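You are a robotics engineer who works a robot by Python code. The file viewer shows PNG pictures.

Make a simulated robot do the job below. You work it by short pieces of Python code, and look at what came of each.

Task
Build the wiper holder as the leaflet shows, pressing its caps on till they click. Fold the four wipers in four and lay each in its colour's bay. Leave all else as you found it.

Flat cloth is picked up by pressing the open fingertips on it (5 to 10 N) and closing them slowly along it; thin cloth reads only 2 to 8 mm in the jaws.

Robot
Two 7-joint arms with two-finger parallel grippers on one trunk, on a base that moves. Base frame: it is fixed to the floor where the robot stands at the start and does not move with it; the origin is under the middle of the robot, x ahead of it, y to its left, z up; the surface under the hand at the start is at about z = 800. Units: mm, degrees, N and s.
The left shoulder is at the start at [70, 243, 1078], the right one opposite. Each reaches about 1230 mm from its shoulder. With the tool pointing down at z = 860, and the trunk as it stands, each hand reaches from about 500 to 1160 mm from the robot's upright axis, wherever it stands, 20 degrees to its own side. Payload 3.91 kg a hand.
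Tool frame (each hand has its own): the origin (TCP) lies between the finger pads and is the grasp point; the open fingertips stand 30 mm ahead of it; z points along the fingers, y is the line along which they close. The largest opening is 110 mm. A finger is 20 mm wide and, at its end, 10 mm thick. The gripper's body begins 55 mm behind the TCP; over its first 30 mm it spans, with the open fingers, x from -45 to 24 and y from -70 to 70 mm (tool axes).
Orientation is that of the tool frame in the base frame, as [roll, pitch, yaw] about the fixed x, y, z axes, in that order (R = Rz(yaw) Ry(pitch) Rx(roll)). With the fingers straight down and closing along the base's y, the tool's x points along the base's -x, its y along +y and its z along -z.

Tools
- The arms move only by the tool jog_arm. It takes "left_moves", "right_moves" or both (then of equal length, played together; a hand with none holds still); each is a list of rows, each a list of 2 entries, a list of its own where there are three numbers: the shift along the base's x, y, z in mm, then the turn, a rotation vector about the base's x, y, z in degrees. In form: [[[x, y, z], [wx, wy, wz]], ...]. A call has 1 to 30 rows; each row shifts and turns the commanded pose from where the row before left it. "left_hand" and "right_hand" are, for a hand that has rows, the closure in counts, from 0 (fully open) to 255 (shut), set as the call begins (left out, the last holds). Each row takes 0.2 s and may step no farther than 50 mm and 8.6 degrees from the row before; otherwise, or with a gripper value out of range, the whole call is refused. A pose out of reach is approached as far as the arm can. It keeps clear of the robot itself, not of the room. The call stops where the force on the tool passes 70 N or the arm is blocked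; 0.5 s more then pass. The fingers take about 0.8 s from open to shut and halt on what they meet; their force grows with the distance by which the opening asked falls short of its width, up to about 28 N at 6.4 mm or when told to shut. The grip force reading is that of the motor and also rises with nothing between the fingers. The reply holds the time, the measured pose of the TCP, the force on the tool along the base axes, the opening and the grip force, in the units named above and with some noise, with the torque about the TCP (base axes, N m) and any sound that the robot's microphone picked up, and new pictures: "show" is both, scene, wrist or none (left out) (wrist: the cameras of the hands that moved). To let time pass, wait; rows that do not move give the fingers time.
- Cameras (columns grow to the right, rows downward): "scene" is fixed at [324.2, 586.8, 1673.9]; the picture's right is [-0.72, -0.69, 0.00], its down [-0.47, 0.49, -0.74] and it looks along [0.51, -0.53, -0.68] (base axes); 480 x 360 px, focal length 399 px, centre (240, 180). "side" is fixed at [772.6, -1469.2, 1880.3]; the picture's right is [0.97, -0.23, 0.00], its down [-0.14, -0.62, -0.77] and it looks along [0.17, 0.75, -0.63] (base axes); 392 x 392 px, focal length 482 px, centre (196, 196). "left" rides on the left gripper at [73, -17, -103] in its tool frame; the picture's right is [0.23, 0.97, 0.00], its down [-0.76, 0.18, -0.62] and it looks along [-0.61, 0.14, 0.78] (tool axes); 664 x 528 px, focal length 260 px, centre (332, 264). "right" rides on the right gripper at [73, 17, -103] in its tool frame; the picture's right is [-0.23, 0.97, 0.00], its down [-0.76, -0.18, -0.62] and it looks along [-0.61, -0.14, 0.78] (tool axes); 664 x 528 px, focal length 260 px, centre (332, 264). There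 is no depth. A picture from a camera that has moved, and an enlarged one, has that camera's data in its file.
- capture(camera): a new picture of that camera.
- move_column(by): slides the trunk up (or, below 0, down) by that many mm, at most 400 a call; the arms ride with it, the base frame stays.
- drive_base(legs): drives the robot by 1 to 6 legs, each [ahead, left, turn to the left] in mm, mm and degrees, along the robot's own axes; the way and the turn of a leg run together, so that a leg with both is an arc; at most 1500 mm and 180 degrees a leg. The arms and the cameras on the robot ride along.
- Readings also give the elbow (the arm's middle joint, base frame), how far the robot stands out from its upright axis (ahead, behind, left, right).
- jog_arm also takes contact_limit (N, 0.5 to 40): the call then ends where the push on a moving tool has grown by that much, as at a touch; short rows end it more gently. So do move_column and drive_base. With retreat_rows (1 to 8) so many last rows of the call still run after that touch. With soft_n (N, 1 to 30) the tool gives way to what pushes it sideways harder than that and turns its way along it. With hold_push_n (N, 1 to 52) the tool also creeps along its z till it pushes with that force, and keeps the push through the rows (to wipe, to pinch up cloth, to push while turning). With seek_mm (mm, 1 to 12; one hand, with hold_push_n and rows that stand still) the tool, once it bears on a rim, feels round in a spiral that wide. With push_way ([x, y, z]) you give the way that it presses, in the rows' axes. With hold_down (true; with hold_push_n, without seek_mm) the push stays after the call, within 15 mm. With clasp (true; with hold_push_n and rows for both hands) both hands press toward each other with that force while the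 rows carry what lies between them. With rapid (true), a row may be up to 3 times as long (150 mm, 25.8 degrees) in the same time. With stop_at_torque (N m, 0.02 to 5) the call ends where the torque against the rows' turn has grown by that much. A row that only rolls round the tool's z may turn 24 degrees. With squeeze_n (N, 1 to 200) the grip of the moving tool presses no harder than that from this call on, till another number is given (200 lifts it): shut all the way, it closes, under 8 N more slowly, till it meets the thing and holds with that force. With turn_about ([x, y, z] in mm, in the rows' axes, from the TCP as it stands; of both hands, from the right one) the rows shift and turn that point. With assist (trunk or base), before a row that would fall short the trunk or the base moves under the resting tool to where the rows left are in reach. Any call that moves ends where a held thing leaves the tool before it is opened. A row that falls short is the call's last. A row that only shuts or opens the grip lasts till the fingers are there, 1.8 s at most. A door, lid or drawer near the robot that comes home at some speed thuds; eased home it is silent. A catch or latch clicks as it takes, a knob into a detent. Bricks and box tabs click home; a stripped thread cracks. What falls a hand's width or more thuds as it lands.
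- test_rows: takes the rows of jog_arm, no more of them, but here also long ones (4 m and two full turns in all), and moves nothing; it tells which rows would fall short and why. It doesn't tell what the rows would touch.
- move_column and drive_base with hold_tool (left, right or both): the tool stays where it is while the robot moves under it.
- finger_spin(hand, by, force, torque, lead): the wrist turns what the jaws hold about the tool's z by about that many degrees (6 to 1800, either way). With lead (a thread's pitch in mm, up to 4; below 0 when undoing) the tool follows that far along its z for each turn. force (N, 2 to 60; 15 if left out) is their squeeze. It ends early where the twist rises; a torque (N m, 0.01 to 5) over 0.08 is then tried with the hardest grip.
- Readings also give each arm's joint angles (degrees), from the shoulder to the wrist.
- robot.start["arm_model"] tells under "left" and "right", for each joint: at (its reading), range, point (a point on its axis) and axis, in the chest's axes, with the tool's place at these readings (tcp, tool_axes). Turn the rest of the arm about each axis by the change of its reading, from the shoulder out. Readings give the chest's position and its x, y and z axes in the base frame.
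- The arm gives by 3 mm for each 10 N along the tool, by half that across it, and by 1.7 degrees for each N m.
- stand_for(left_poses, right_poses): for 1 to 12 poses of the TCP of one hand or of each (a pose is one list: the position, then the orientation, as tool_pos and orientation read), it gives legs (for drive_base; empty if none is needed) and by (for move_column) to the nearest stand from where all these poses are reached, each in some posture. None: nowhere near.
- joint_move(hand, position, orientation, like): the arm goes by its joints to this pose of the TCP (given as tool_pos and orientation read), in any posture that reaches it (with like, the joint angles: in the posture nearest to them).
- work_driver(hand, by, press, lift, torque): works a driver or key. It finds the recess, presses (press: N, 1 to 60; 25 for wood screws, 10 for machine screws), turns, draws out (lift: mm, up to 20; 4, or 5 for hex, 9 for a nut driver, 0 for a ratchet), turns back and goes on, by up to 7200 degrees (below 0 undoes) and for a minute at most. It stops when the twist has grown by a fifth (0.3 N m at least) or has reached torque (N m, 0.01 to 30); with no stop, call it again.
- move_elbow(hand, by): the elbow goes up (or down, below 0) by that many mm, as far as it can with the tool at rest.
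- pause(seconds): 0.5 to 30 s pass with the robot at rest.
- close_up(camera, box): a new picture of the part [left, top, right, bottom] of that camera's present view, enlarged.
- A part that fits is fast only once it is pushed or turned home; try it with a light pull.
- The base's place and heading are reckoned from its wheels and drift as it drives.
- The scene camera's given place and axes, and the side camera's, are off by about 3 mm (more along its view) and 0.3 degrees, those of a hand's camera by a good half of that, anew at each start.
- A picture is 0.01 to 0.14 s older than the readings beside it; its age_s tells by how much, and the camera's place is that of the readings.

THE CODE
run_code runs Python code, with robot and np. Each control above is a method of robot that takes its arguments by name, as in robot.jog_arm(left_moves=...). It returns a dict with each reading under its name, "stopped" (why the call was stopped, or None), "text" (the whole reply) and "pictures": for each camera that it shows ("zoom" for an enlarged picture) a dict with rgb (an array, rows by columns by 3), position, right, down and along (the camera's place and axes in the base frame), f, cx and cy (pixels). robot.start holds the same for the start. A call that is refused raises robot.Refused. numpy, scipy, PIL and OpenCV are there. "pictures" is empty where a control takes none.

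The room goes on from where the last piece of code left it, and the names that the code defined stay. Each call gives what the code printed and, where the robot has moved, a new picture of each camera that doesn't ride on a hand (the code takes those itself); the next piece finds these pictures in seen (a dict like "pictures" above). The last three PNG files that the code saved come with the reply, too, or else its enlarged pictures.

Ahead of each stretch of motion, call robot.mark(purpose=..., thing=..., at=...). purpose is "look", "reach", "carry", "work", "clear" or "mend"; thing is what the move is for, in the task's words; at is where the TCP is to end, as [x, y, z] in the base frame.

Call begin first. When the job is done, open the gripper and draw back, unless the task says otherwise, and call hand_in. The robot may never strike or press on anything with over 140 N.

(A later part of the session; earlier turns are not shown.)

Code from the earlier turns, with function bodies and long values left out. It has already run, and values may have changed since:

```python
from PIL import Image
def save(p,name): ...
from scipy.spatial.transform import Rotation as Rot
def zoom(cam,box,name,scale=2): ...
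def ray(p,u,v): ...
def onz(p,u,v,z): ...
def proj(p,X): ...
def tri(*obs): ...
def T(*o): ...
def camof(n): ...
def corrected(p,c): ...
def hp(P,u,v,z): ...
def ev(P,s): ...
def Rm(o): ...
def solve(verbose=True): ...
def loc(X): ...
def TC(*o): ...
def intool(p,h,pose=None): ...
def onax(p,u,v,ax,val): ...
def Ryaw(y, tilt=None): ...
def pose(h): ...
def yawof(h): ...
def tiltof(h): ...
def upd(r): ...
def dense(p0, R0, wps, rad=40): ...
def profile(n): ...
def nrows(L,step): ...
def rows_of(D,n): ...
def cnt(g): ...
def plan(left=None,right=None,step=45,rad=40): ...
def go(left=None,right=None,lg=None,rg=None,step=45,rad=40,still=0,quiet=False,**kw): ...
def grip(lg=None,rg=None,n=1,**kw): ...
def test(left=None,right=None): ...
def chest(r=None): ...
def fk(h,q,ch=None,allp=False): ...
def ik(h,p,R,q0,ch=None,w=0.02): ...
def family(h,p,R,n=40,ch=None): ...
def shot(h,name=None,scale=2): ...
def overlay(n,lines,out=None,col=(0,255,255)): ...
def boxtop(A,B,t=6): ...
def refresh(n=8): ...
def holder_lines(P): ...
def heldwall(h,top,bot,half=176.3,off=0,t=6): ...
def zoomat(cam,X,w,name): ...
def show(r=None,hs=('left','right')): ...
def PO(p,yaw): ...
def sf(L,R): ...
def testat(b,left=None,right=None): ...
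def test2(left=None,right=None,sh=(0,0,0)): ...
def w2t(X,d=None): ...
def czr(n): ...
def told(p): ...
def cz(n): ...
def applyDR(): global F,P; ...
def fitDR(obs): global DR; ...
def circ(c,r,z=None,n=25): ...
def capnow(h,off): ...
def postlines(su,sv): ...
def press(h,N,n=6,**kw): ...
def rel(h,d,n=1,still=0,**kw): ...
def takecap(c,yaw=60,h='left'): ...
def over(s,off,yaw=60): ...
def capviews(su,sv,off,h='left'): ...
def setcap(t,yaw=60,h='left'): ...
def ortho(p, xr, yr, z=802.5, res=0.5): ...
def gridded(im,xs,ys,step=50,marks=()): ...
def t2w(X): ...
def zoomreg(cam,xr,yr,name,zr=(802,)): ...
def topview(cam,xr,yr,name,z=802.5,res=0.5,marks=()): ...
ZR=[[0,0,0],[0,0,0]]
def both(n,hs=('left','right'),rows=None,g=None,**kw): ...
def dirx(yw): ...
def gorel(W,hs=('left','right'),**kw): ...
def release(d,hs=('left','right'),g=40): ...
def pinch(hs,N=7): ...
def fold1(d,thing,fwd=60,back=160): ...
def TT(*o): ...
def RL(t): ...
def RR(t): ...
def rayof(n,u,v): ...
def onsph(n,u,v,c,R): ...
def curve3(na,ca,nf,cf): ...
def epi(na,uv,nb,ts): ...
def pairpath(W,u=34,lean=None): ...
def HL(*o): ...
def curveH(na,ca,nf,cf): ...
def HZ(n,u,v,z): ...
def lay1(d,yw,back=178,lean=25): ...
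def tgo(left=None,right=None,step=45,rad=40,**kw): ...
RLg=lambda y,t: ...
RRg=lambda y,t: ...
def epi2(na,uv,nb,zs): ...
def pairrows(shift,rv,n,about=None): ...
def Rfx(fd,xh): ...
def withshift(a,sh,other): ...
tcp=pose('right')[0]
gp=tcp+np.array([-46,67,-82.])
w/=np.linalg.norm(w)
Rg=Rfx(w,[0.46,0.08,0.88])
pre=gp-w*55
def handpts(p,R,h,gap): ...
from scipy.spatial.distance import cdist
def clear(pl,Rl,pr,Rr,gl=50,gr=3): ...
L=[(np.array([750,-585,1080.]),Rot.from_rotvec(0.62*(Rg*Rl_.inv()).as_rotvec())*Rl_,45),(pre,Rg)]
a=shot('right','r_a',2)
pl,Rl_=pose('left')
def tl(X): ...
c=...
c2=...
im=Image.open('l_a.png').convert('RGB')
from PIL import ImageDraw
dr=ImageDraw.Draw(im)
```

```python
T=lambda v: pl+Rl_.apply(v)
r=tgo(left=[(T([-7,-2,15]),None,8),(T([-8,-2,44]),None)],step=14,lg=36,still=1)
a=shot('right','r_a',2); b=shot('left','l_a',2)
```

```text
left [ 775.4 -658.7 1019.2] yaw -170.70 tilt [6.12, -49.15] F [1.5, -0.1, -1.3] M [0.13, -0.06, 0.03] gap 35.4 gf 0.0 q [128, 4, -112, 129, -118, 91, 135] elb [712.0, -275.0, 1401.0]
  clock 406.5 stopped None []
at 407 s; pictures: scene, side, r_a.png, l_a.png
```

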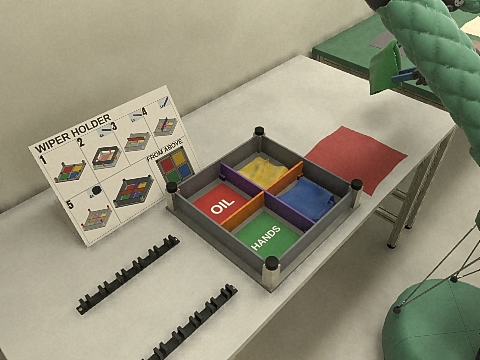

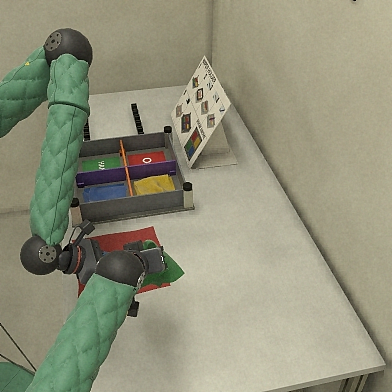

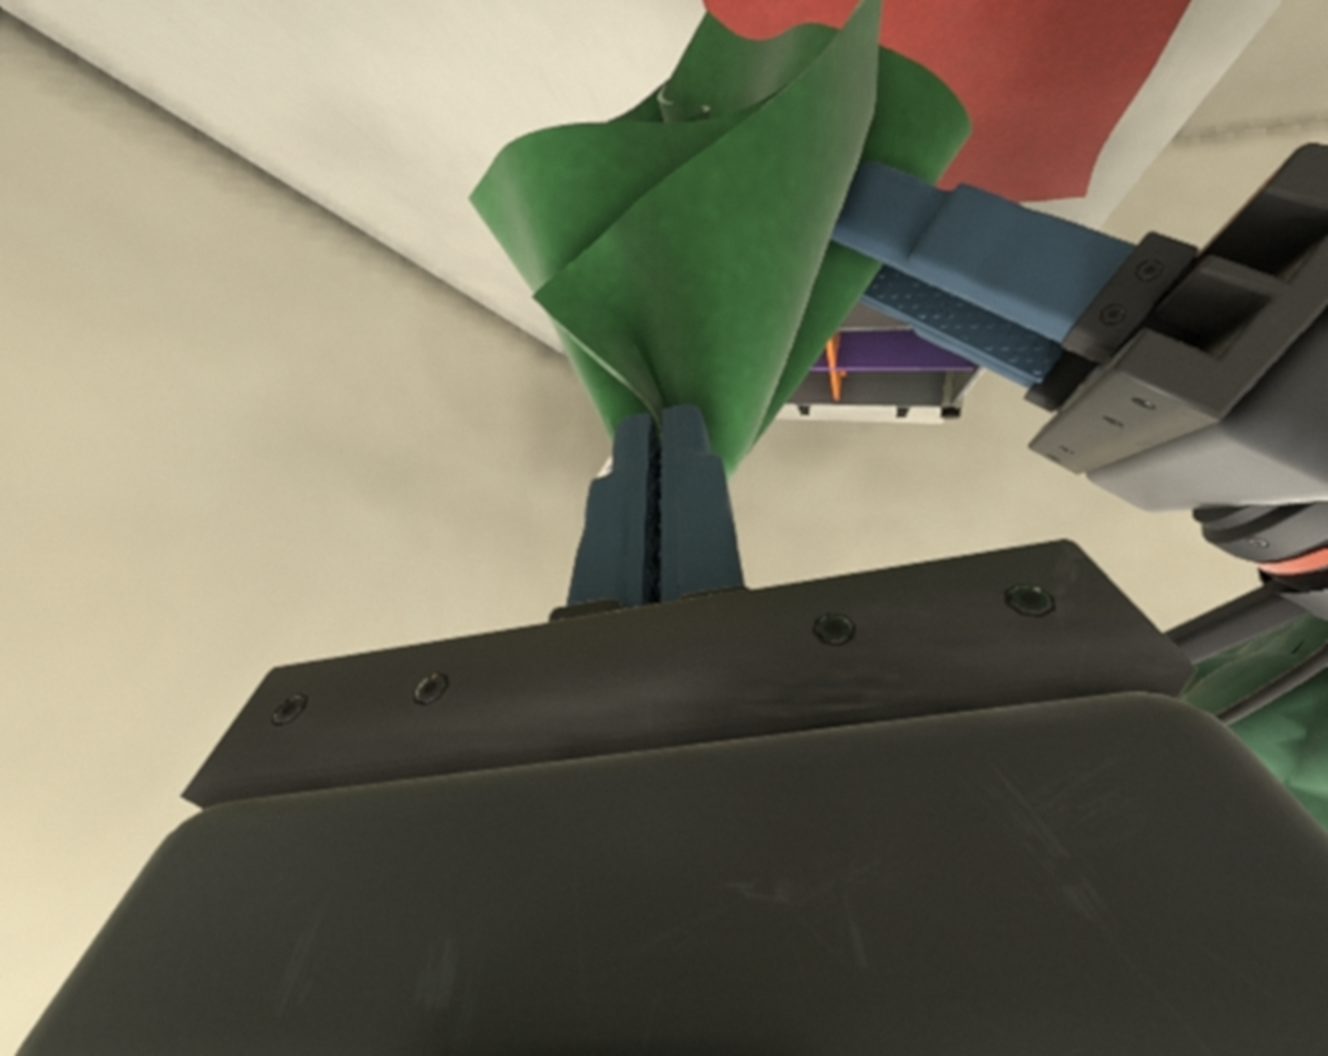

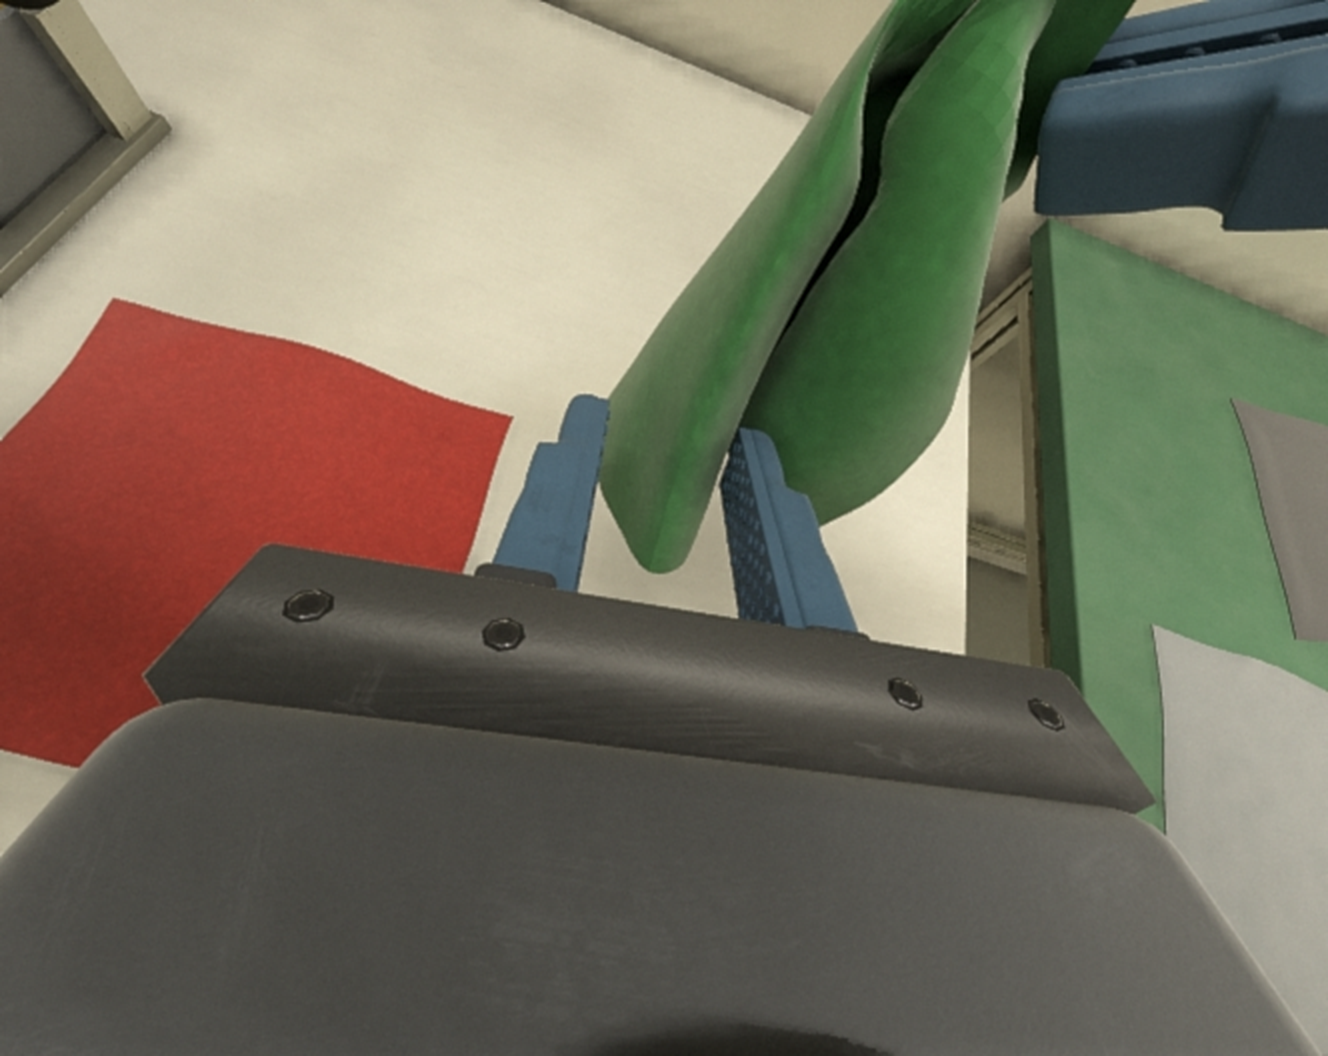

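```python
d4=Rl_.apply([0,5,0]).tolist()
r=upd(robot.jog_arm(left_moves=[[d4,[0,0,0]],ZR,ZR],left_hand=cnt(0))); show(r,['left'])
a=shot('right','r_a',2); b=shot('left','l_a',2)
```

```text
left [ 776.4 -662.9 1019.7] yaw -170.90 tilt [6.13, -49.04] F [1.4, 0.2, -1.5] M [0.12, -0.08, 0.02] gap 2.4 gf 17.3 q [128, 4, -112, 129, -118, 92, 135] elb [713.0, -278.0, 1400.0]
  clock 409.0 stopped None ['left_mean force: [1.27, 0.05, -1.47]', 'right_mean force: [2.13, -1.19, -1.49]']
at 410 s; pictures: scene, side, r_a.png, l_a.png
```

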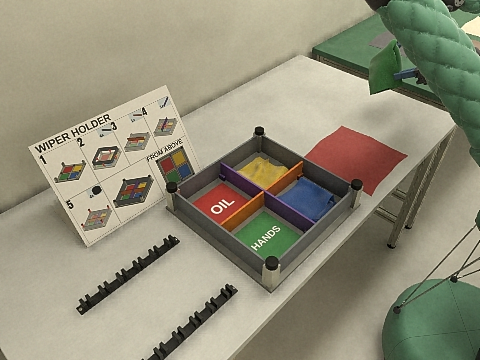

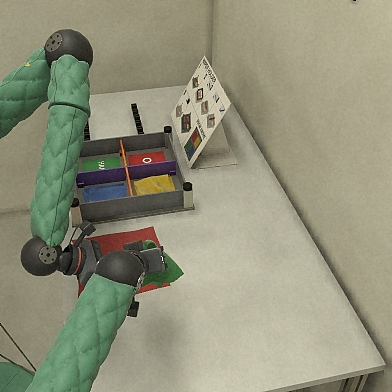

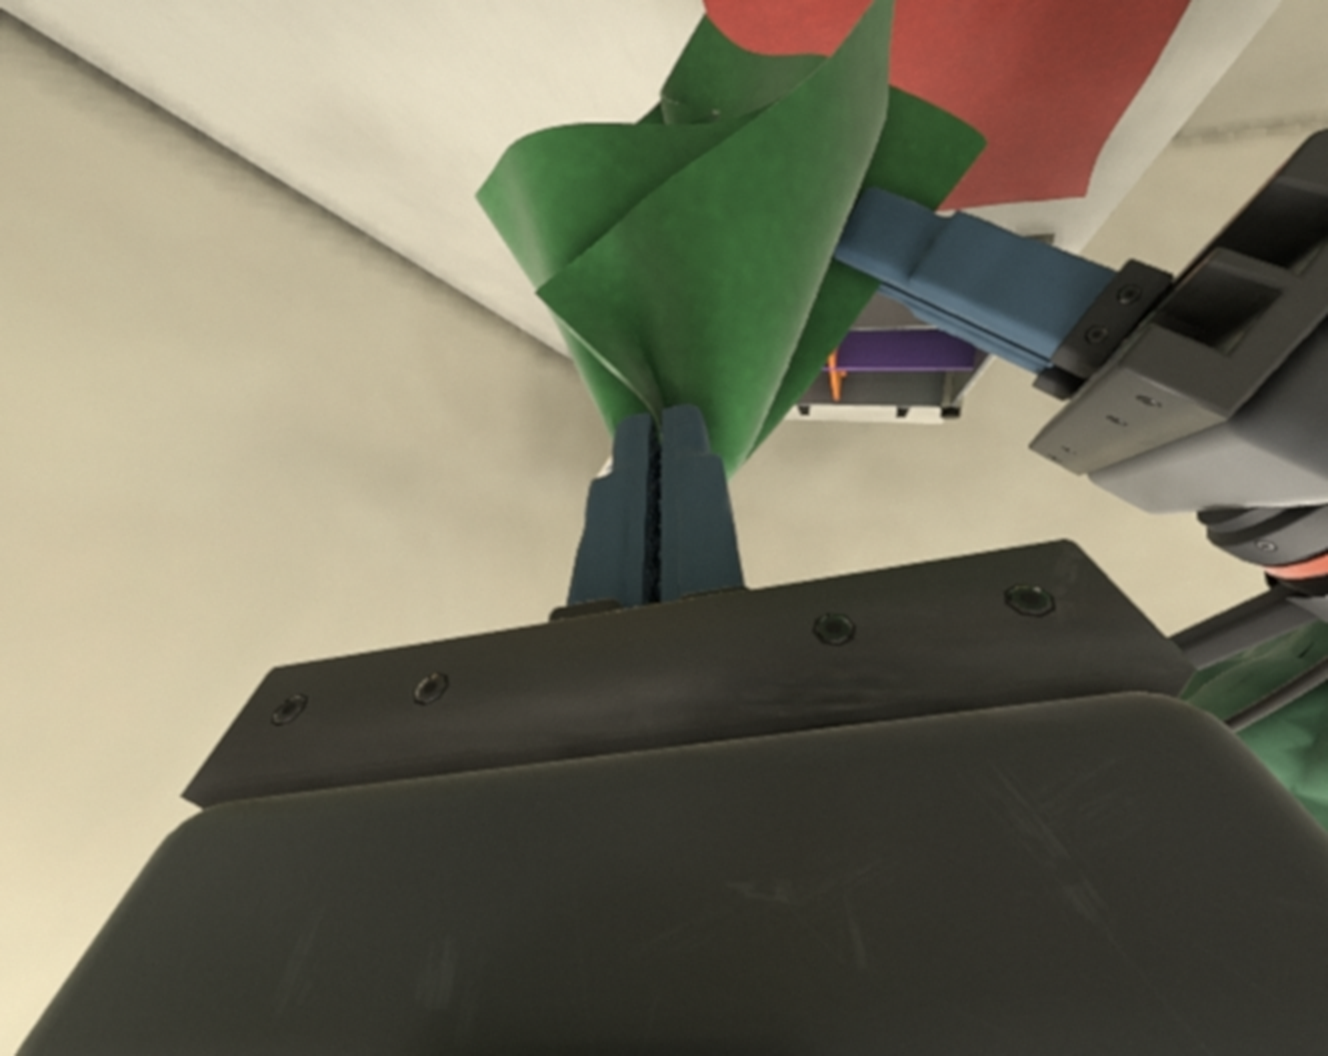

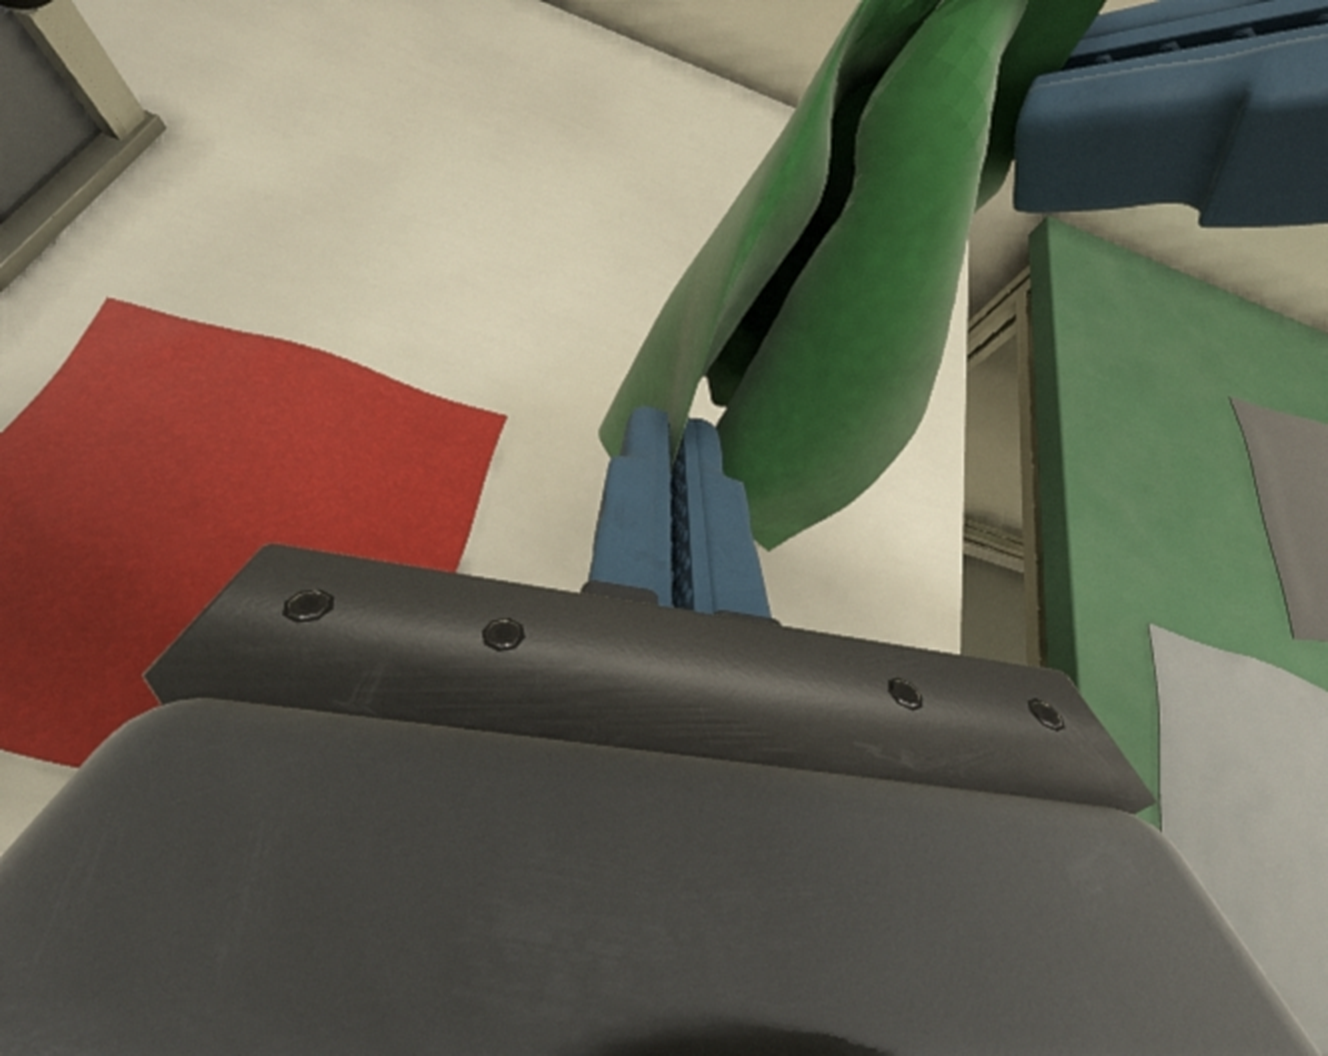

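```python
print('red edge',np.linalg.norm(onz(cz('l_a'),108,298,802)-onz(cz('l_a'),507,416,802)))
pl,Rl_=pose('left'); pr,Rr_=pose('right')
DL,DRr=10,24
gl0=pl+Rl_.apply([0,0,DL]); gr0=pr+Rr_.apply([0,0,DRr]); print(gl0,gr0,np.linalg.norm(gl0-gr0))
gl1=np.array([945,-680,1005.]); gr1=np.array([945,-830,1005.]); R1=Ryaw(90)
L=[];R_=[]
for s in (0.25,0.5,0.75,1.0):
    Ra=Rot.from_rotvec(s*(R1*Rl_.inv()).as_rotvec())*Rl_; Rb=Rot.from_rotvec(s*(R1*Rr_.inv()).as_rotvec())*Rr_
    ga=gl0+(gl1-gl0)*s; gb=gr0+(gr1-gr0)*s
    ga=ga+np.array([0,25,20])*np.sin(np.pi*s); 
    pa=ga-Ra.apply([0,0,DL]); pb=gb-Rb.apply([0,0,DRr])
    L.append((pa,Ra)); R_.append((pb,Rb)); print(s,np.linalg.norm(ga-gb).round(),clear(pa,Ra,pb,Rb,3,3).round())
def rows_sync(L,R_,n):
    # equal parameter for both hands
    from scipy.spatial.transform import Slerp
    out={}
    for h,W in(('left',L),('right',R_)):
        p,R=pose(h); ps=np.array([p]+[w[0] for w in W]); Rs=Slerp(range(len(ps)),Rot.concatenate([R]+[w[1] for w in W]))
        from scipy.interpolate import CubicSpline
        cs=CubicSpline(range(len(ps)),ps,bc_type='natural')
        u=np.linspace(0,1,n+1); u=0.5*u+0.5*(3*u**2-2*u**3); t=u*(len(ps)-1); t[-1]=len(ps)-1
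        q=cs(t); Rq=Rs(t)
        out[h+'_moves']=[[(q[i+1]-q[i]).tolist(),np.degrees((Rq[i+1]*Rq[i].inv()).as_rotvec()).tolist()] for i in range(n)]
    return out
a=rows_sync(L,R_,20); print(max(np.linalg.norm(r[1]) for r in a['left_moves']),robot.test_rows(**a)['text'])
```

```text
red edge 257.2543494515823
[ 785.  -661.8 1014.6] [ 843.9 -708.4 1087.8] 104.83661962246137
0.25 108.0 53.0
0.5 128.0 64.0
0.75 143.0 39.0
1.0 150.0 5.0
6.905095043875243 every row is in reach
at 410 s; pictures: scene, side
```

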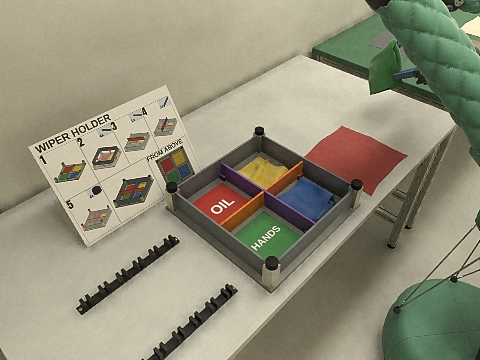

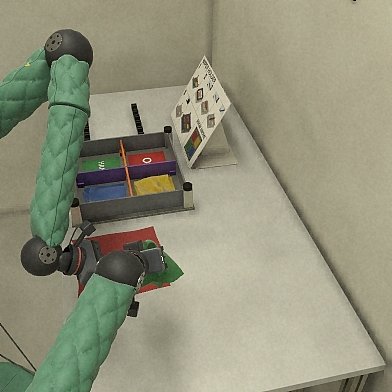

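```python
R1l=Rot.from_rotvec(np.radians([-7,0,0]))*Ryaw(90); R1r=Rot.from_rotvec(np.radians([7,0,0]))*Ryaw(90)
print(R1l.as_matrix()[:,2],R1r.as_matrix()[:,2])
L=[];R_=[]
for s in (0.25,0.5,0.75,1.0):
    Ra=Rot.from_rotvec(s*(R1l*Rl_.inv()).as_rotvec())*Rl_; Rb=Rot.from_rotvec(s*(R1r*Rr_.inv()).as_rotvec())*Rr_
    ga=gl0+(gl1-gl0)*s; gb=gr0+(gr1-gr0)*s
    ga=ga+np.array([0,20,20])*np.sin(np.pi*s); 
    pa=ga-Ra.apply([0,0,DL]); pb=gb-Rb.apply([0,0,DRr])
    L.append((pa,Ra)); R_.append((pb,Rb)); print(s,np.linalg.norm(ga-gb).round(),clear(pa,Ra,pb,Rb,3,3).round())
a=rows_sync(L,R_,20); t=robot.test_rows(**a)['text']; print(t)
if 'every row is in reach' in t:
    robot.mark(purpose='mend',thing='green wiper',at=L[-1][0].round().tolist())
    for k in a: a[k]+=[ZR]*2
    r=upd(robot.jog_arm(**a)); show(r,['left','right'])
    a=shot('right','r_a',2); b=shot('left','l_a',2)
```

```text
[ 0.  -0.1 -1. ] [ 0.   0.1 -1. ]
0.25 105.0 56.0
0.5 123.0 73.0
0.75 139.0 56.0
1.0 150.0 30.0
every row is in reach
left [ 944.6 -678.8 1014.2] yaw 90.40 tilt [-7.38, 0.15] F [0.1, 0.1, 0.7] M [0.03, 0.0, 0.0] gap 2.4 gf 17.6 q [114, 14, -106, 94, -65, 72, -16] elb [765.0, -185.0, 1290.0]
right [ 945.  -832.7 1028.4] yaw 90.10 tilt [7.18, -0.09] F [0.8, 0.0, 0.0] M [-0.01, 0.09, 0.01] gap 2.0 gf 16.9 q [113, 58, -103, 107, 107, -87, -42] elb [575.0, -1202.0, 1197.0]
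  clock 415.1 stopped None ['left_mean force: [0.18, 0.2, 0.49]', 'right_mean force: [0.66, -0.13, 0.03]']
at 415 s; pictures: scene, side, r_a.png, l_a.png
```

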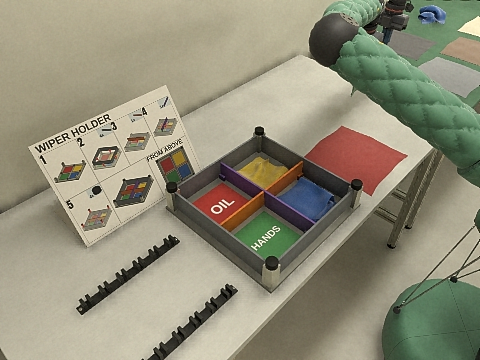

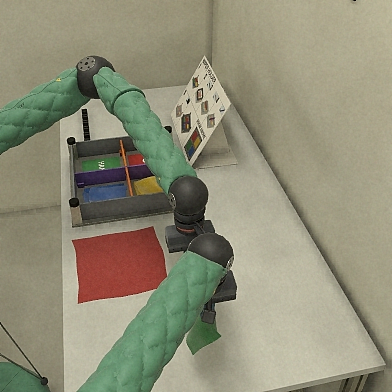

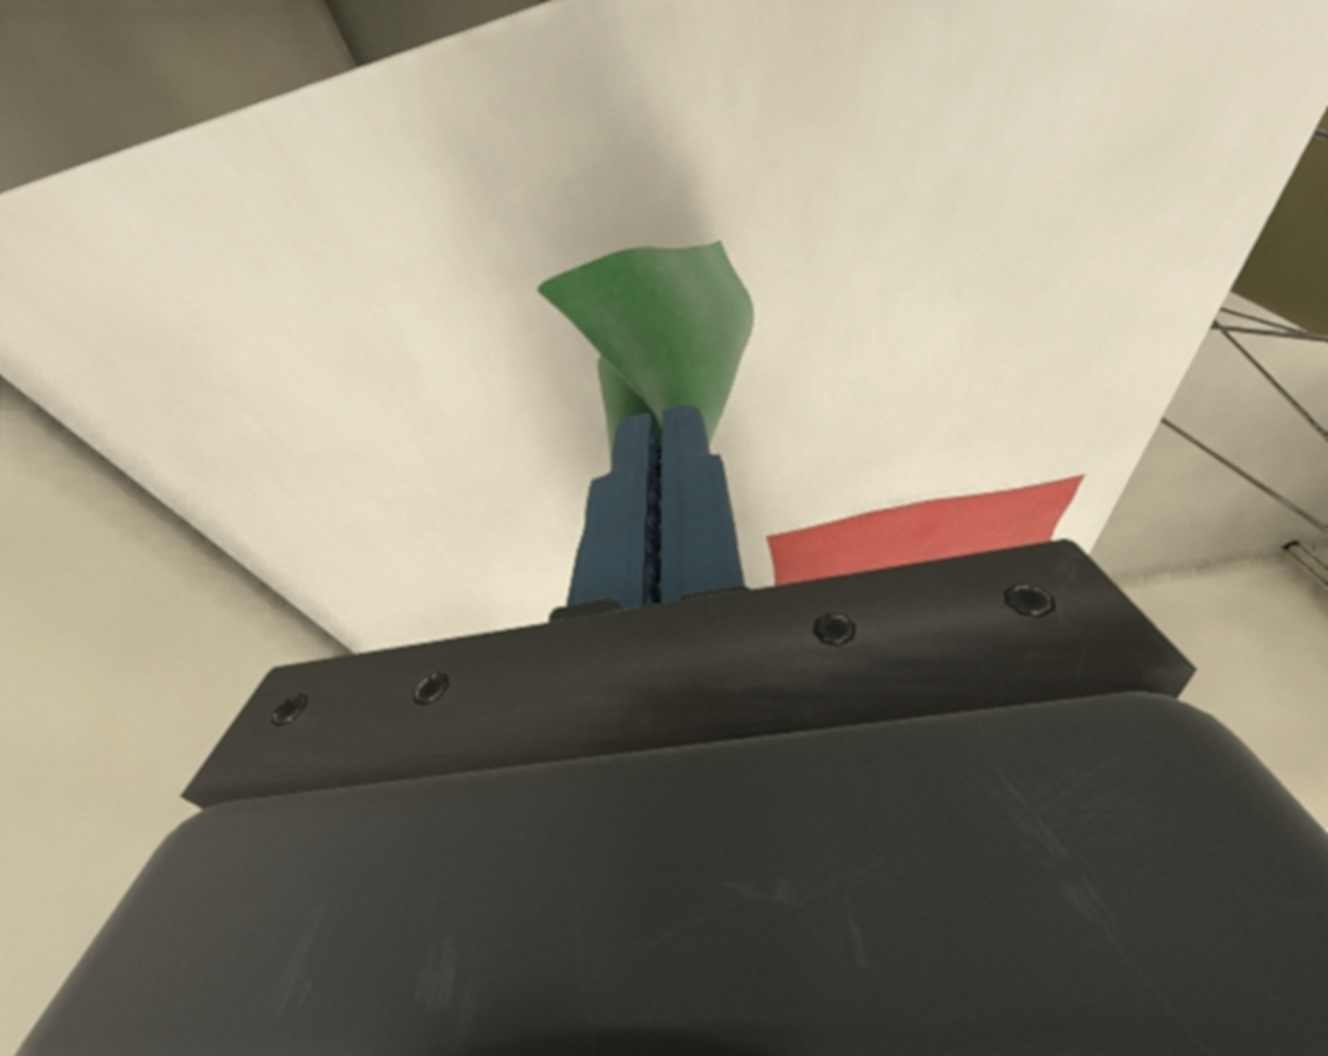

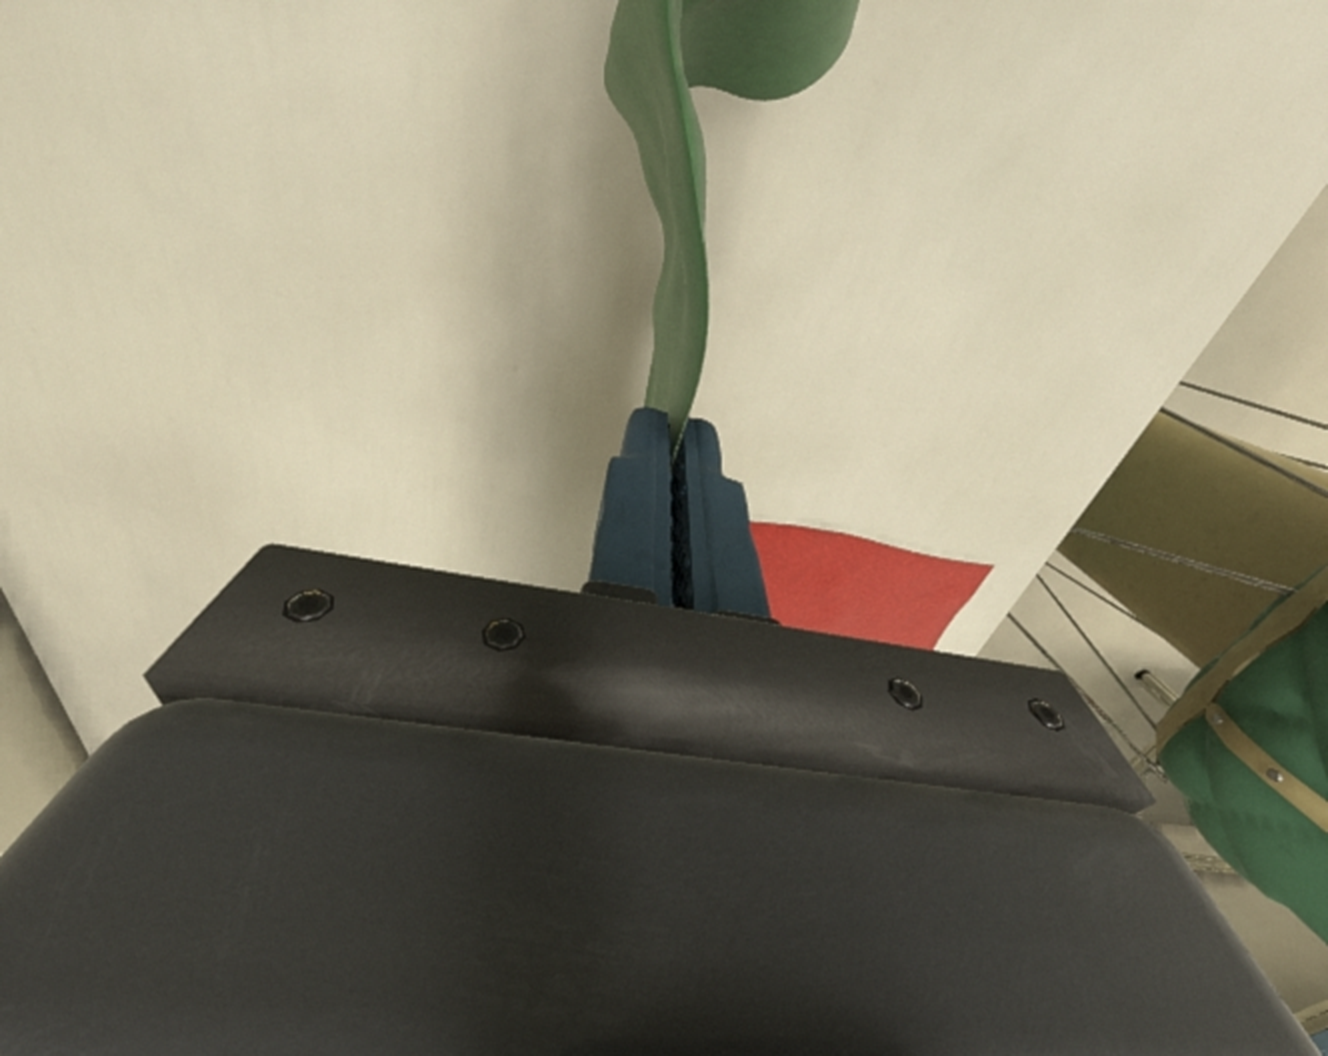

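```python
z=zoom('side',[170,295,240,365],'zd',2); z['cam']='side'
z=zoom('right',[250,100,400,230],'zr',2); z['cam']='right'
z=zoom('left',[260,0,460,220],'zl',2); z['cam']='left'
```

```text
at 415 s; pictures: zd.png, zr.png, zl.png
```

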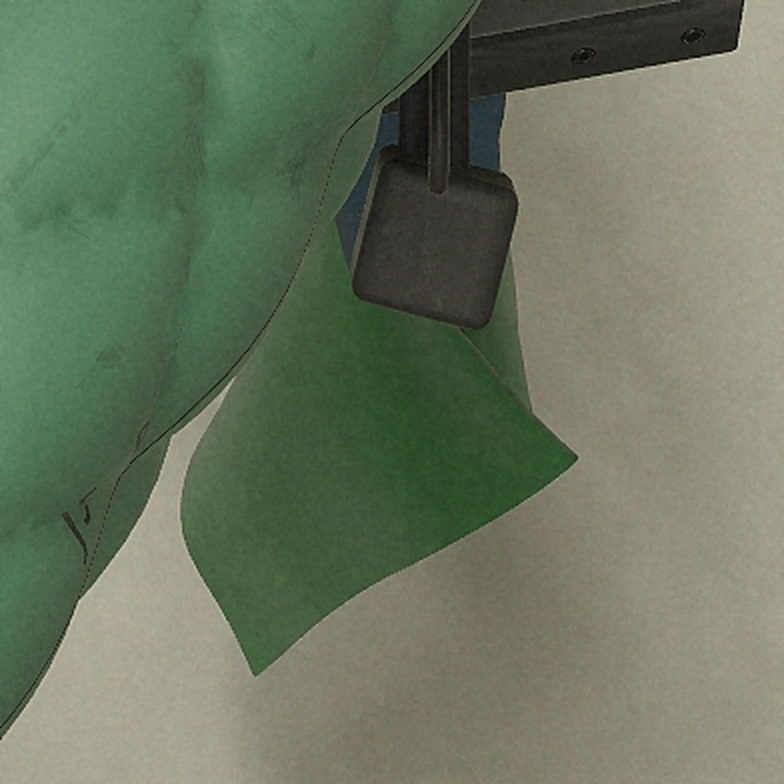

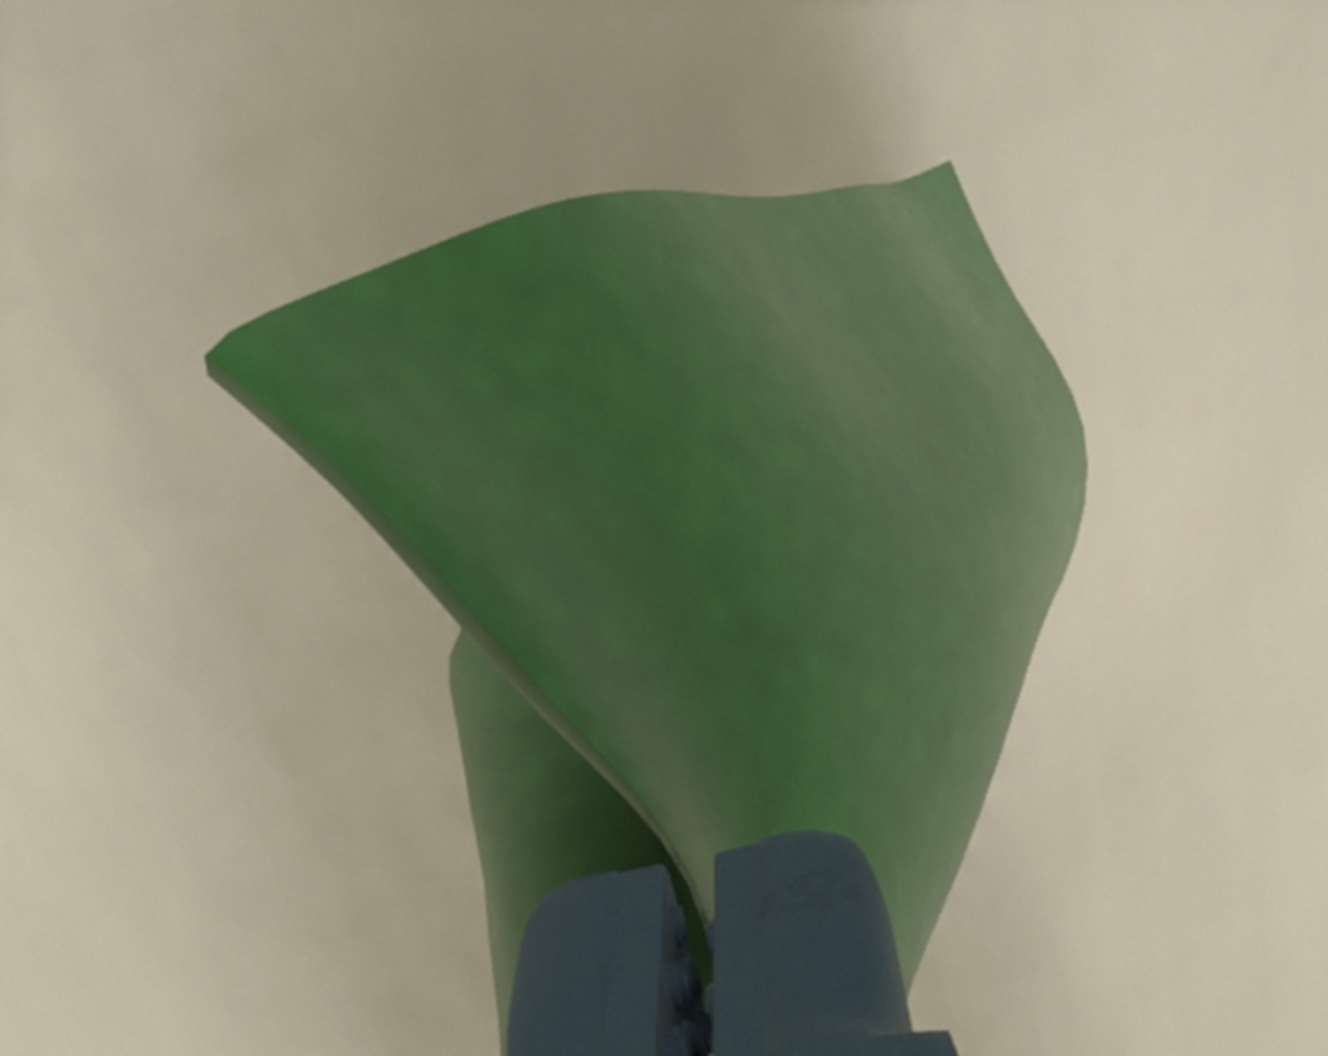

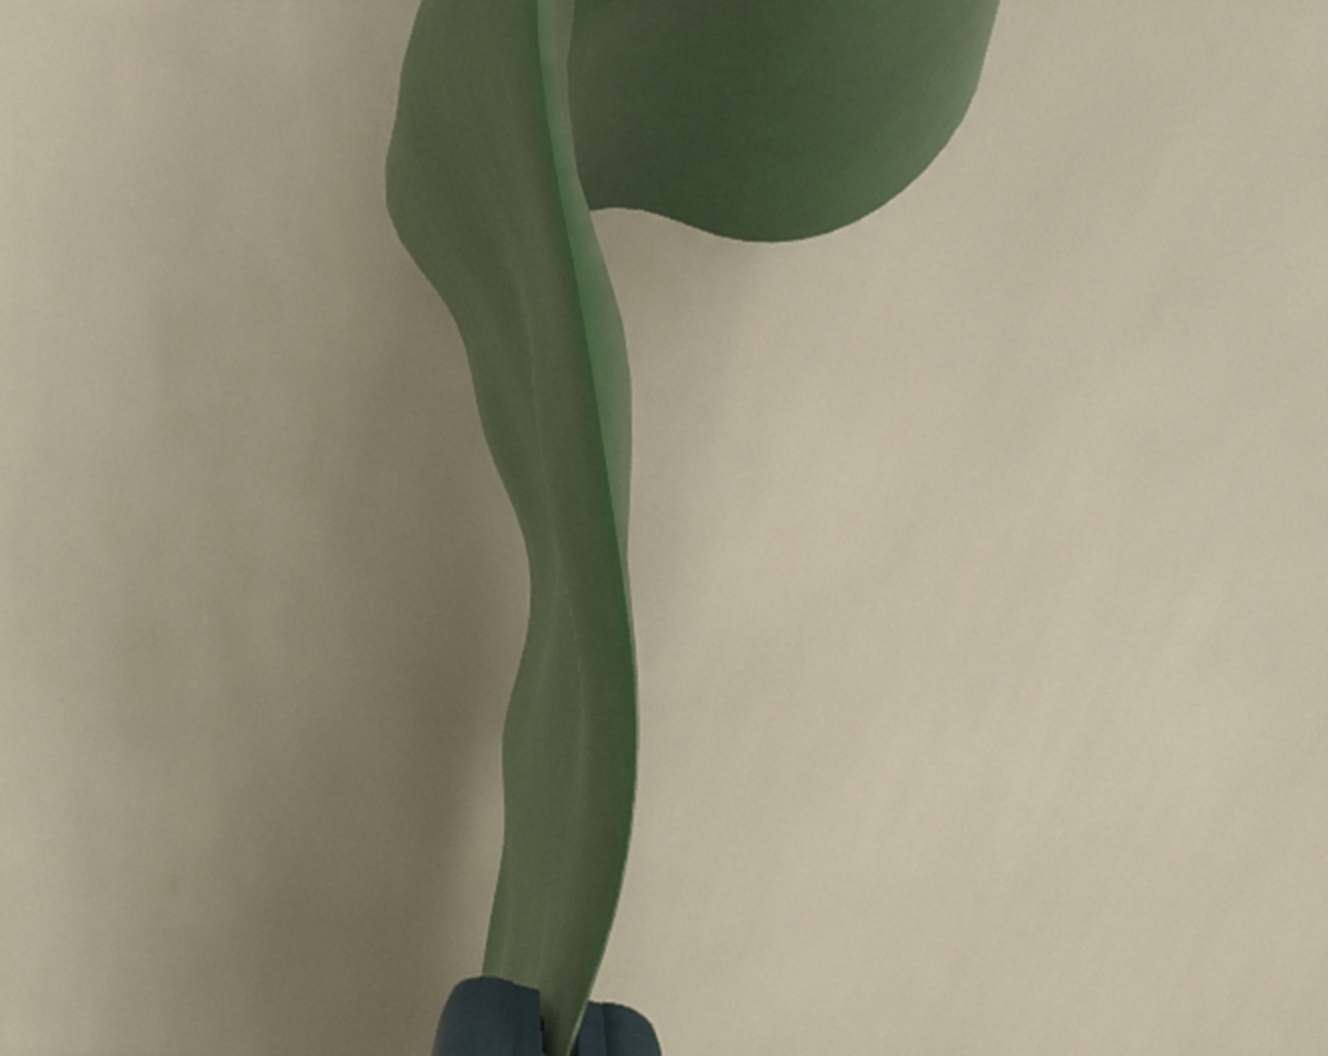

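```python
tcp=pose('right')[0]; print(tcp)
e=TC(('zr',207,360),('zd',577,458)); c=TC(('zr',951,161),('zd',255,676)); b=TC(('zr',1087,460),('zd',182,510))
for n,x in(('end',e),('corner',c),('bulge',b)): print(n,(x[0]-tcp).round(),x[1])
print(np.linalg.norm(e[0]-c[0]), np.linalg.norm(e[0]-(tcp+pose('right')[1].apply([0,0,25]))))
print(TT(('zl',1000,0),('zd',182,510)))
```

```text
[ 945.  -832.7 1028.4]
end [ 25. -38. -53.] [0.6, 0.6]
corner [ -32.   -4. -159.] [0.0, 0.0]
bulge [ -42.   22. -135.] [0.8, 0.8]
125.08008482858972 55.308224884884154
(array([ -40.,   23., -136.]), [1.8, 1.8])
at 415 s; pictures: none, as the robot has not moved
```

```python
def lean_x(t): return Rot.from_rotvec([0,-np.radians(t),0])   # fingers toward +x
print(lean_x(20).apply([0,0,-1]))
# grip-point path of the right hand: x,y,z(crease), lean
path=[(985,-858,980,0),(990,-866,948,0),(955,-862,926,2),(900,-848,902,7),(840,-831,862,13),(786,-815,821,18)]
L=[];R_=[]
for i,(x,y,z,ln) in enumerate(path):
    s=i/(len(path)-1); sep=153+4*min(1,2*s)
    Ra=lean_x(ln)*Rot.from_rotvec(np.radians([-6,0,0]))*Ryaw(90); Rb=lean_x(ln)*Rot.from_rotvec(np.radians([3,0,0]))*Ryaw(90)
    gb=np.array([x,y,z],float); pb=gb-Rb.apply([0,0,DRr])
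    ga=gb+[0,sep,0]; pa=ga-Ra.apply([0,0,DL])
    if i==len(path)-1: pa=pb+[10,sep+3,0]
    elif i==len(path)-2: pa=pa+[3,0,3]
    L.append((pa,Ra,25)); R_.append((pb,Rb,25)); print(pa.round(),pb.round(),clear(pa,Ra,pb,Rb,3,3).round(),handpts(pa,Ra,'left',34)[:,2].min().round(),handpts(pb,Rb,'right',34)[:,2].min().round())
a=plan(L,R_,19); print(len(a['left_moves']),robot.test_rows(**a)['text'])
pl=pose('left')[0].copy(); pr=pose('right')[0].copy()
for x,y in zip(a['left_moves'],a['right_moves']):
    pl+=x[0]; pr+=y[0]; print((pl-pr).round(),pr.round())
```

```text
[ 0.3  0.  -0.9]
[ 985. -704.  990.] [ 985. -859. 1004.] 25.0 959.0 973.0
[ 990. -710.  958.] [ 990. -867.  972.] 27.0 927.0 941.0
[ 955. -705.  936.] [ 954. -863.  950.] 28.0 904.0 918.0
[ 899. -690.  912.] [ 897. -849.  926.] 29.0 877.0 892.0
[ 841. -673.  875.] [ 835. -832.  885.] 29.0 837.0 848.0
[ 789. -656.  844.] [ 779. -816.  844.] 29.0 805.0 805.0
19 every row is in reach
[ -1. 154. -14.] [ 953. -838. 1024.]
[ -1. 155. -14.] [ 967. -847. 1015.]
[ -1. 156. -13.] [ 980. -856. 1005.]
[ -1. 157. -12.] [ 987. -863.  989.]
[  2. 157. -11.] [ 984. -866.  971.]
[  4. 157. -12.] [ 970. -865.  960.]
[  5. 158. -12.] [ 953. -862.  950.]
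[  6. 158. -12.] [ 936. -859.  942.]
[  7. 158. -12.] [ 919. -855.  935.]
[  7. 158. -11.] [ 903. -851.  927.]
[  8. 158. -10.] [ 886. -846.  919.]
[  9. 158.  -9.] [ 871. -842.  909.]
[  9. 158.  -9.] [ 855. -838.  899.]
[ 10. 158.  -8.] [ 840. -834.  888.]
[ 10. 158.  -6.] [ 825. -829.  878.]
[ 10. 159.  -4.] [ 810. -825.  867.]
[ 10. 159.  -2.] [ 795. -821.  856.]
[ 10. 160.  -1.] [ 784. -818.  848.]
[ 10. 160.   0.] [ 779. -816.  844.]
at 415 s; pictures: scene, side
```

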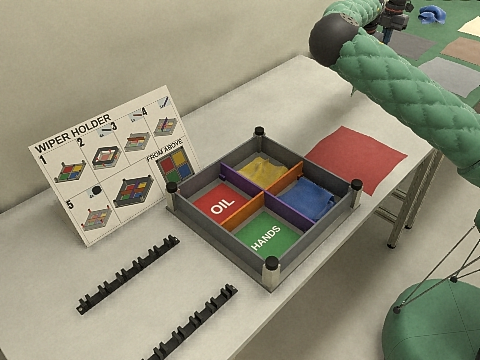

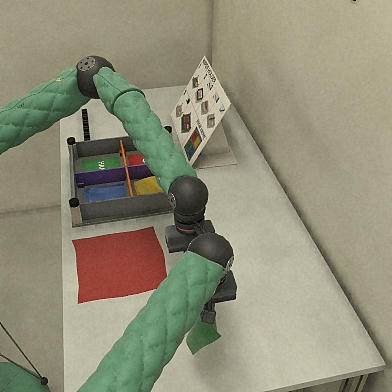

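```python
robot.mark(purpose='mend',thing='green wiper',at=R_[-1][0].round().tolist())
r=tgo(L,R_,step=19)
a=shot('right','r_a',2); b=shot('left','l_a',2)
z=zoom('side',[90,270,240,380],'zd',2); z['cam']='side'
```

```text
left [ 789.7 -656.4  843.8] yaw 88.20 tilt [-5.59, -17.16] F [0.5, 0.0, 1.5] M [0.07, 0.09, 0.0] gap 2.7 gf 17.7 q [116, 10, -120, 121, -101, 56, 22] elb [767.0, -215.0, 1299.0]
right [ 778.2 -815.7  844.9] yaw 90.80 tilt [2.72, -17.76] F [0.7, -0.4, 2.2] M [0.01, 0.08, -0.01] gap 2.1 gf 17.4 q [103, 70, -112, 138, 69, -71, -19] elb [489.0, -1262.0, 1118.0]
  clock 419.9 stopped None []
at 420 s; pictures: scene, side, r_a.png, l_a.png, zd.png
```

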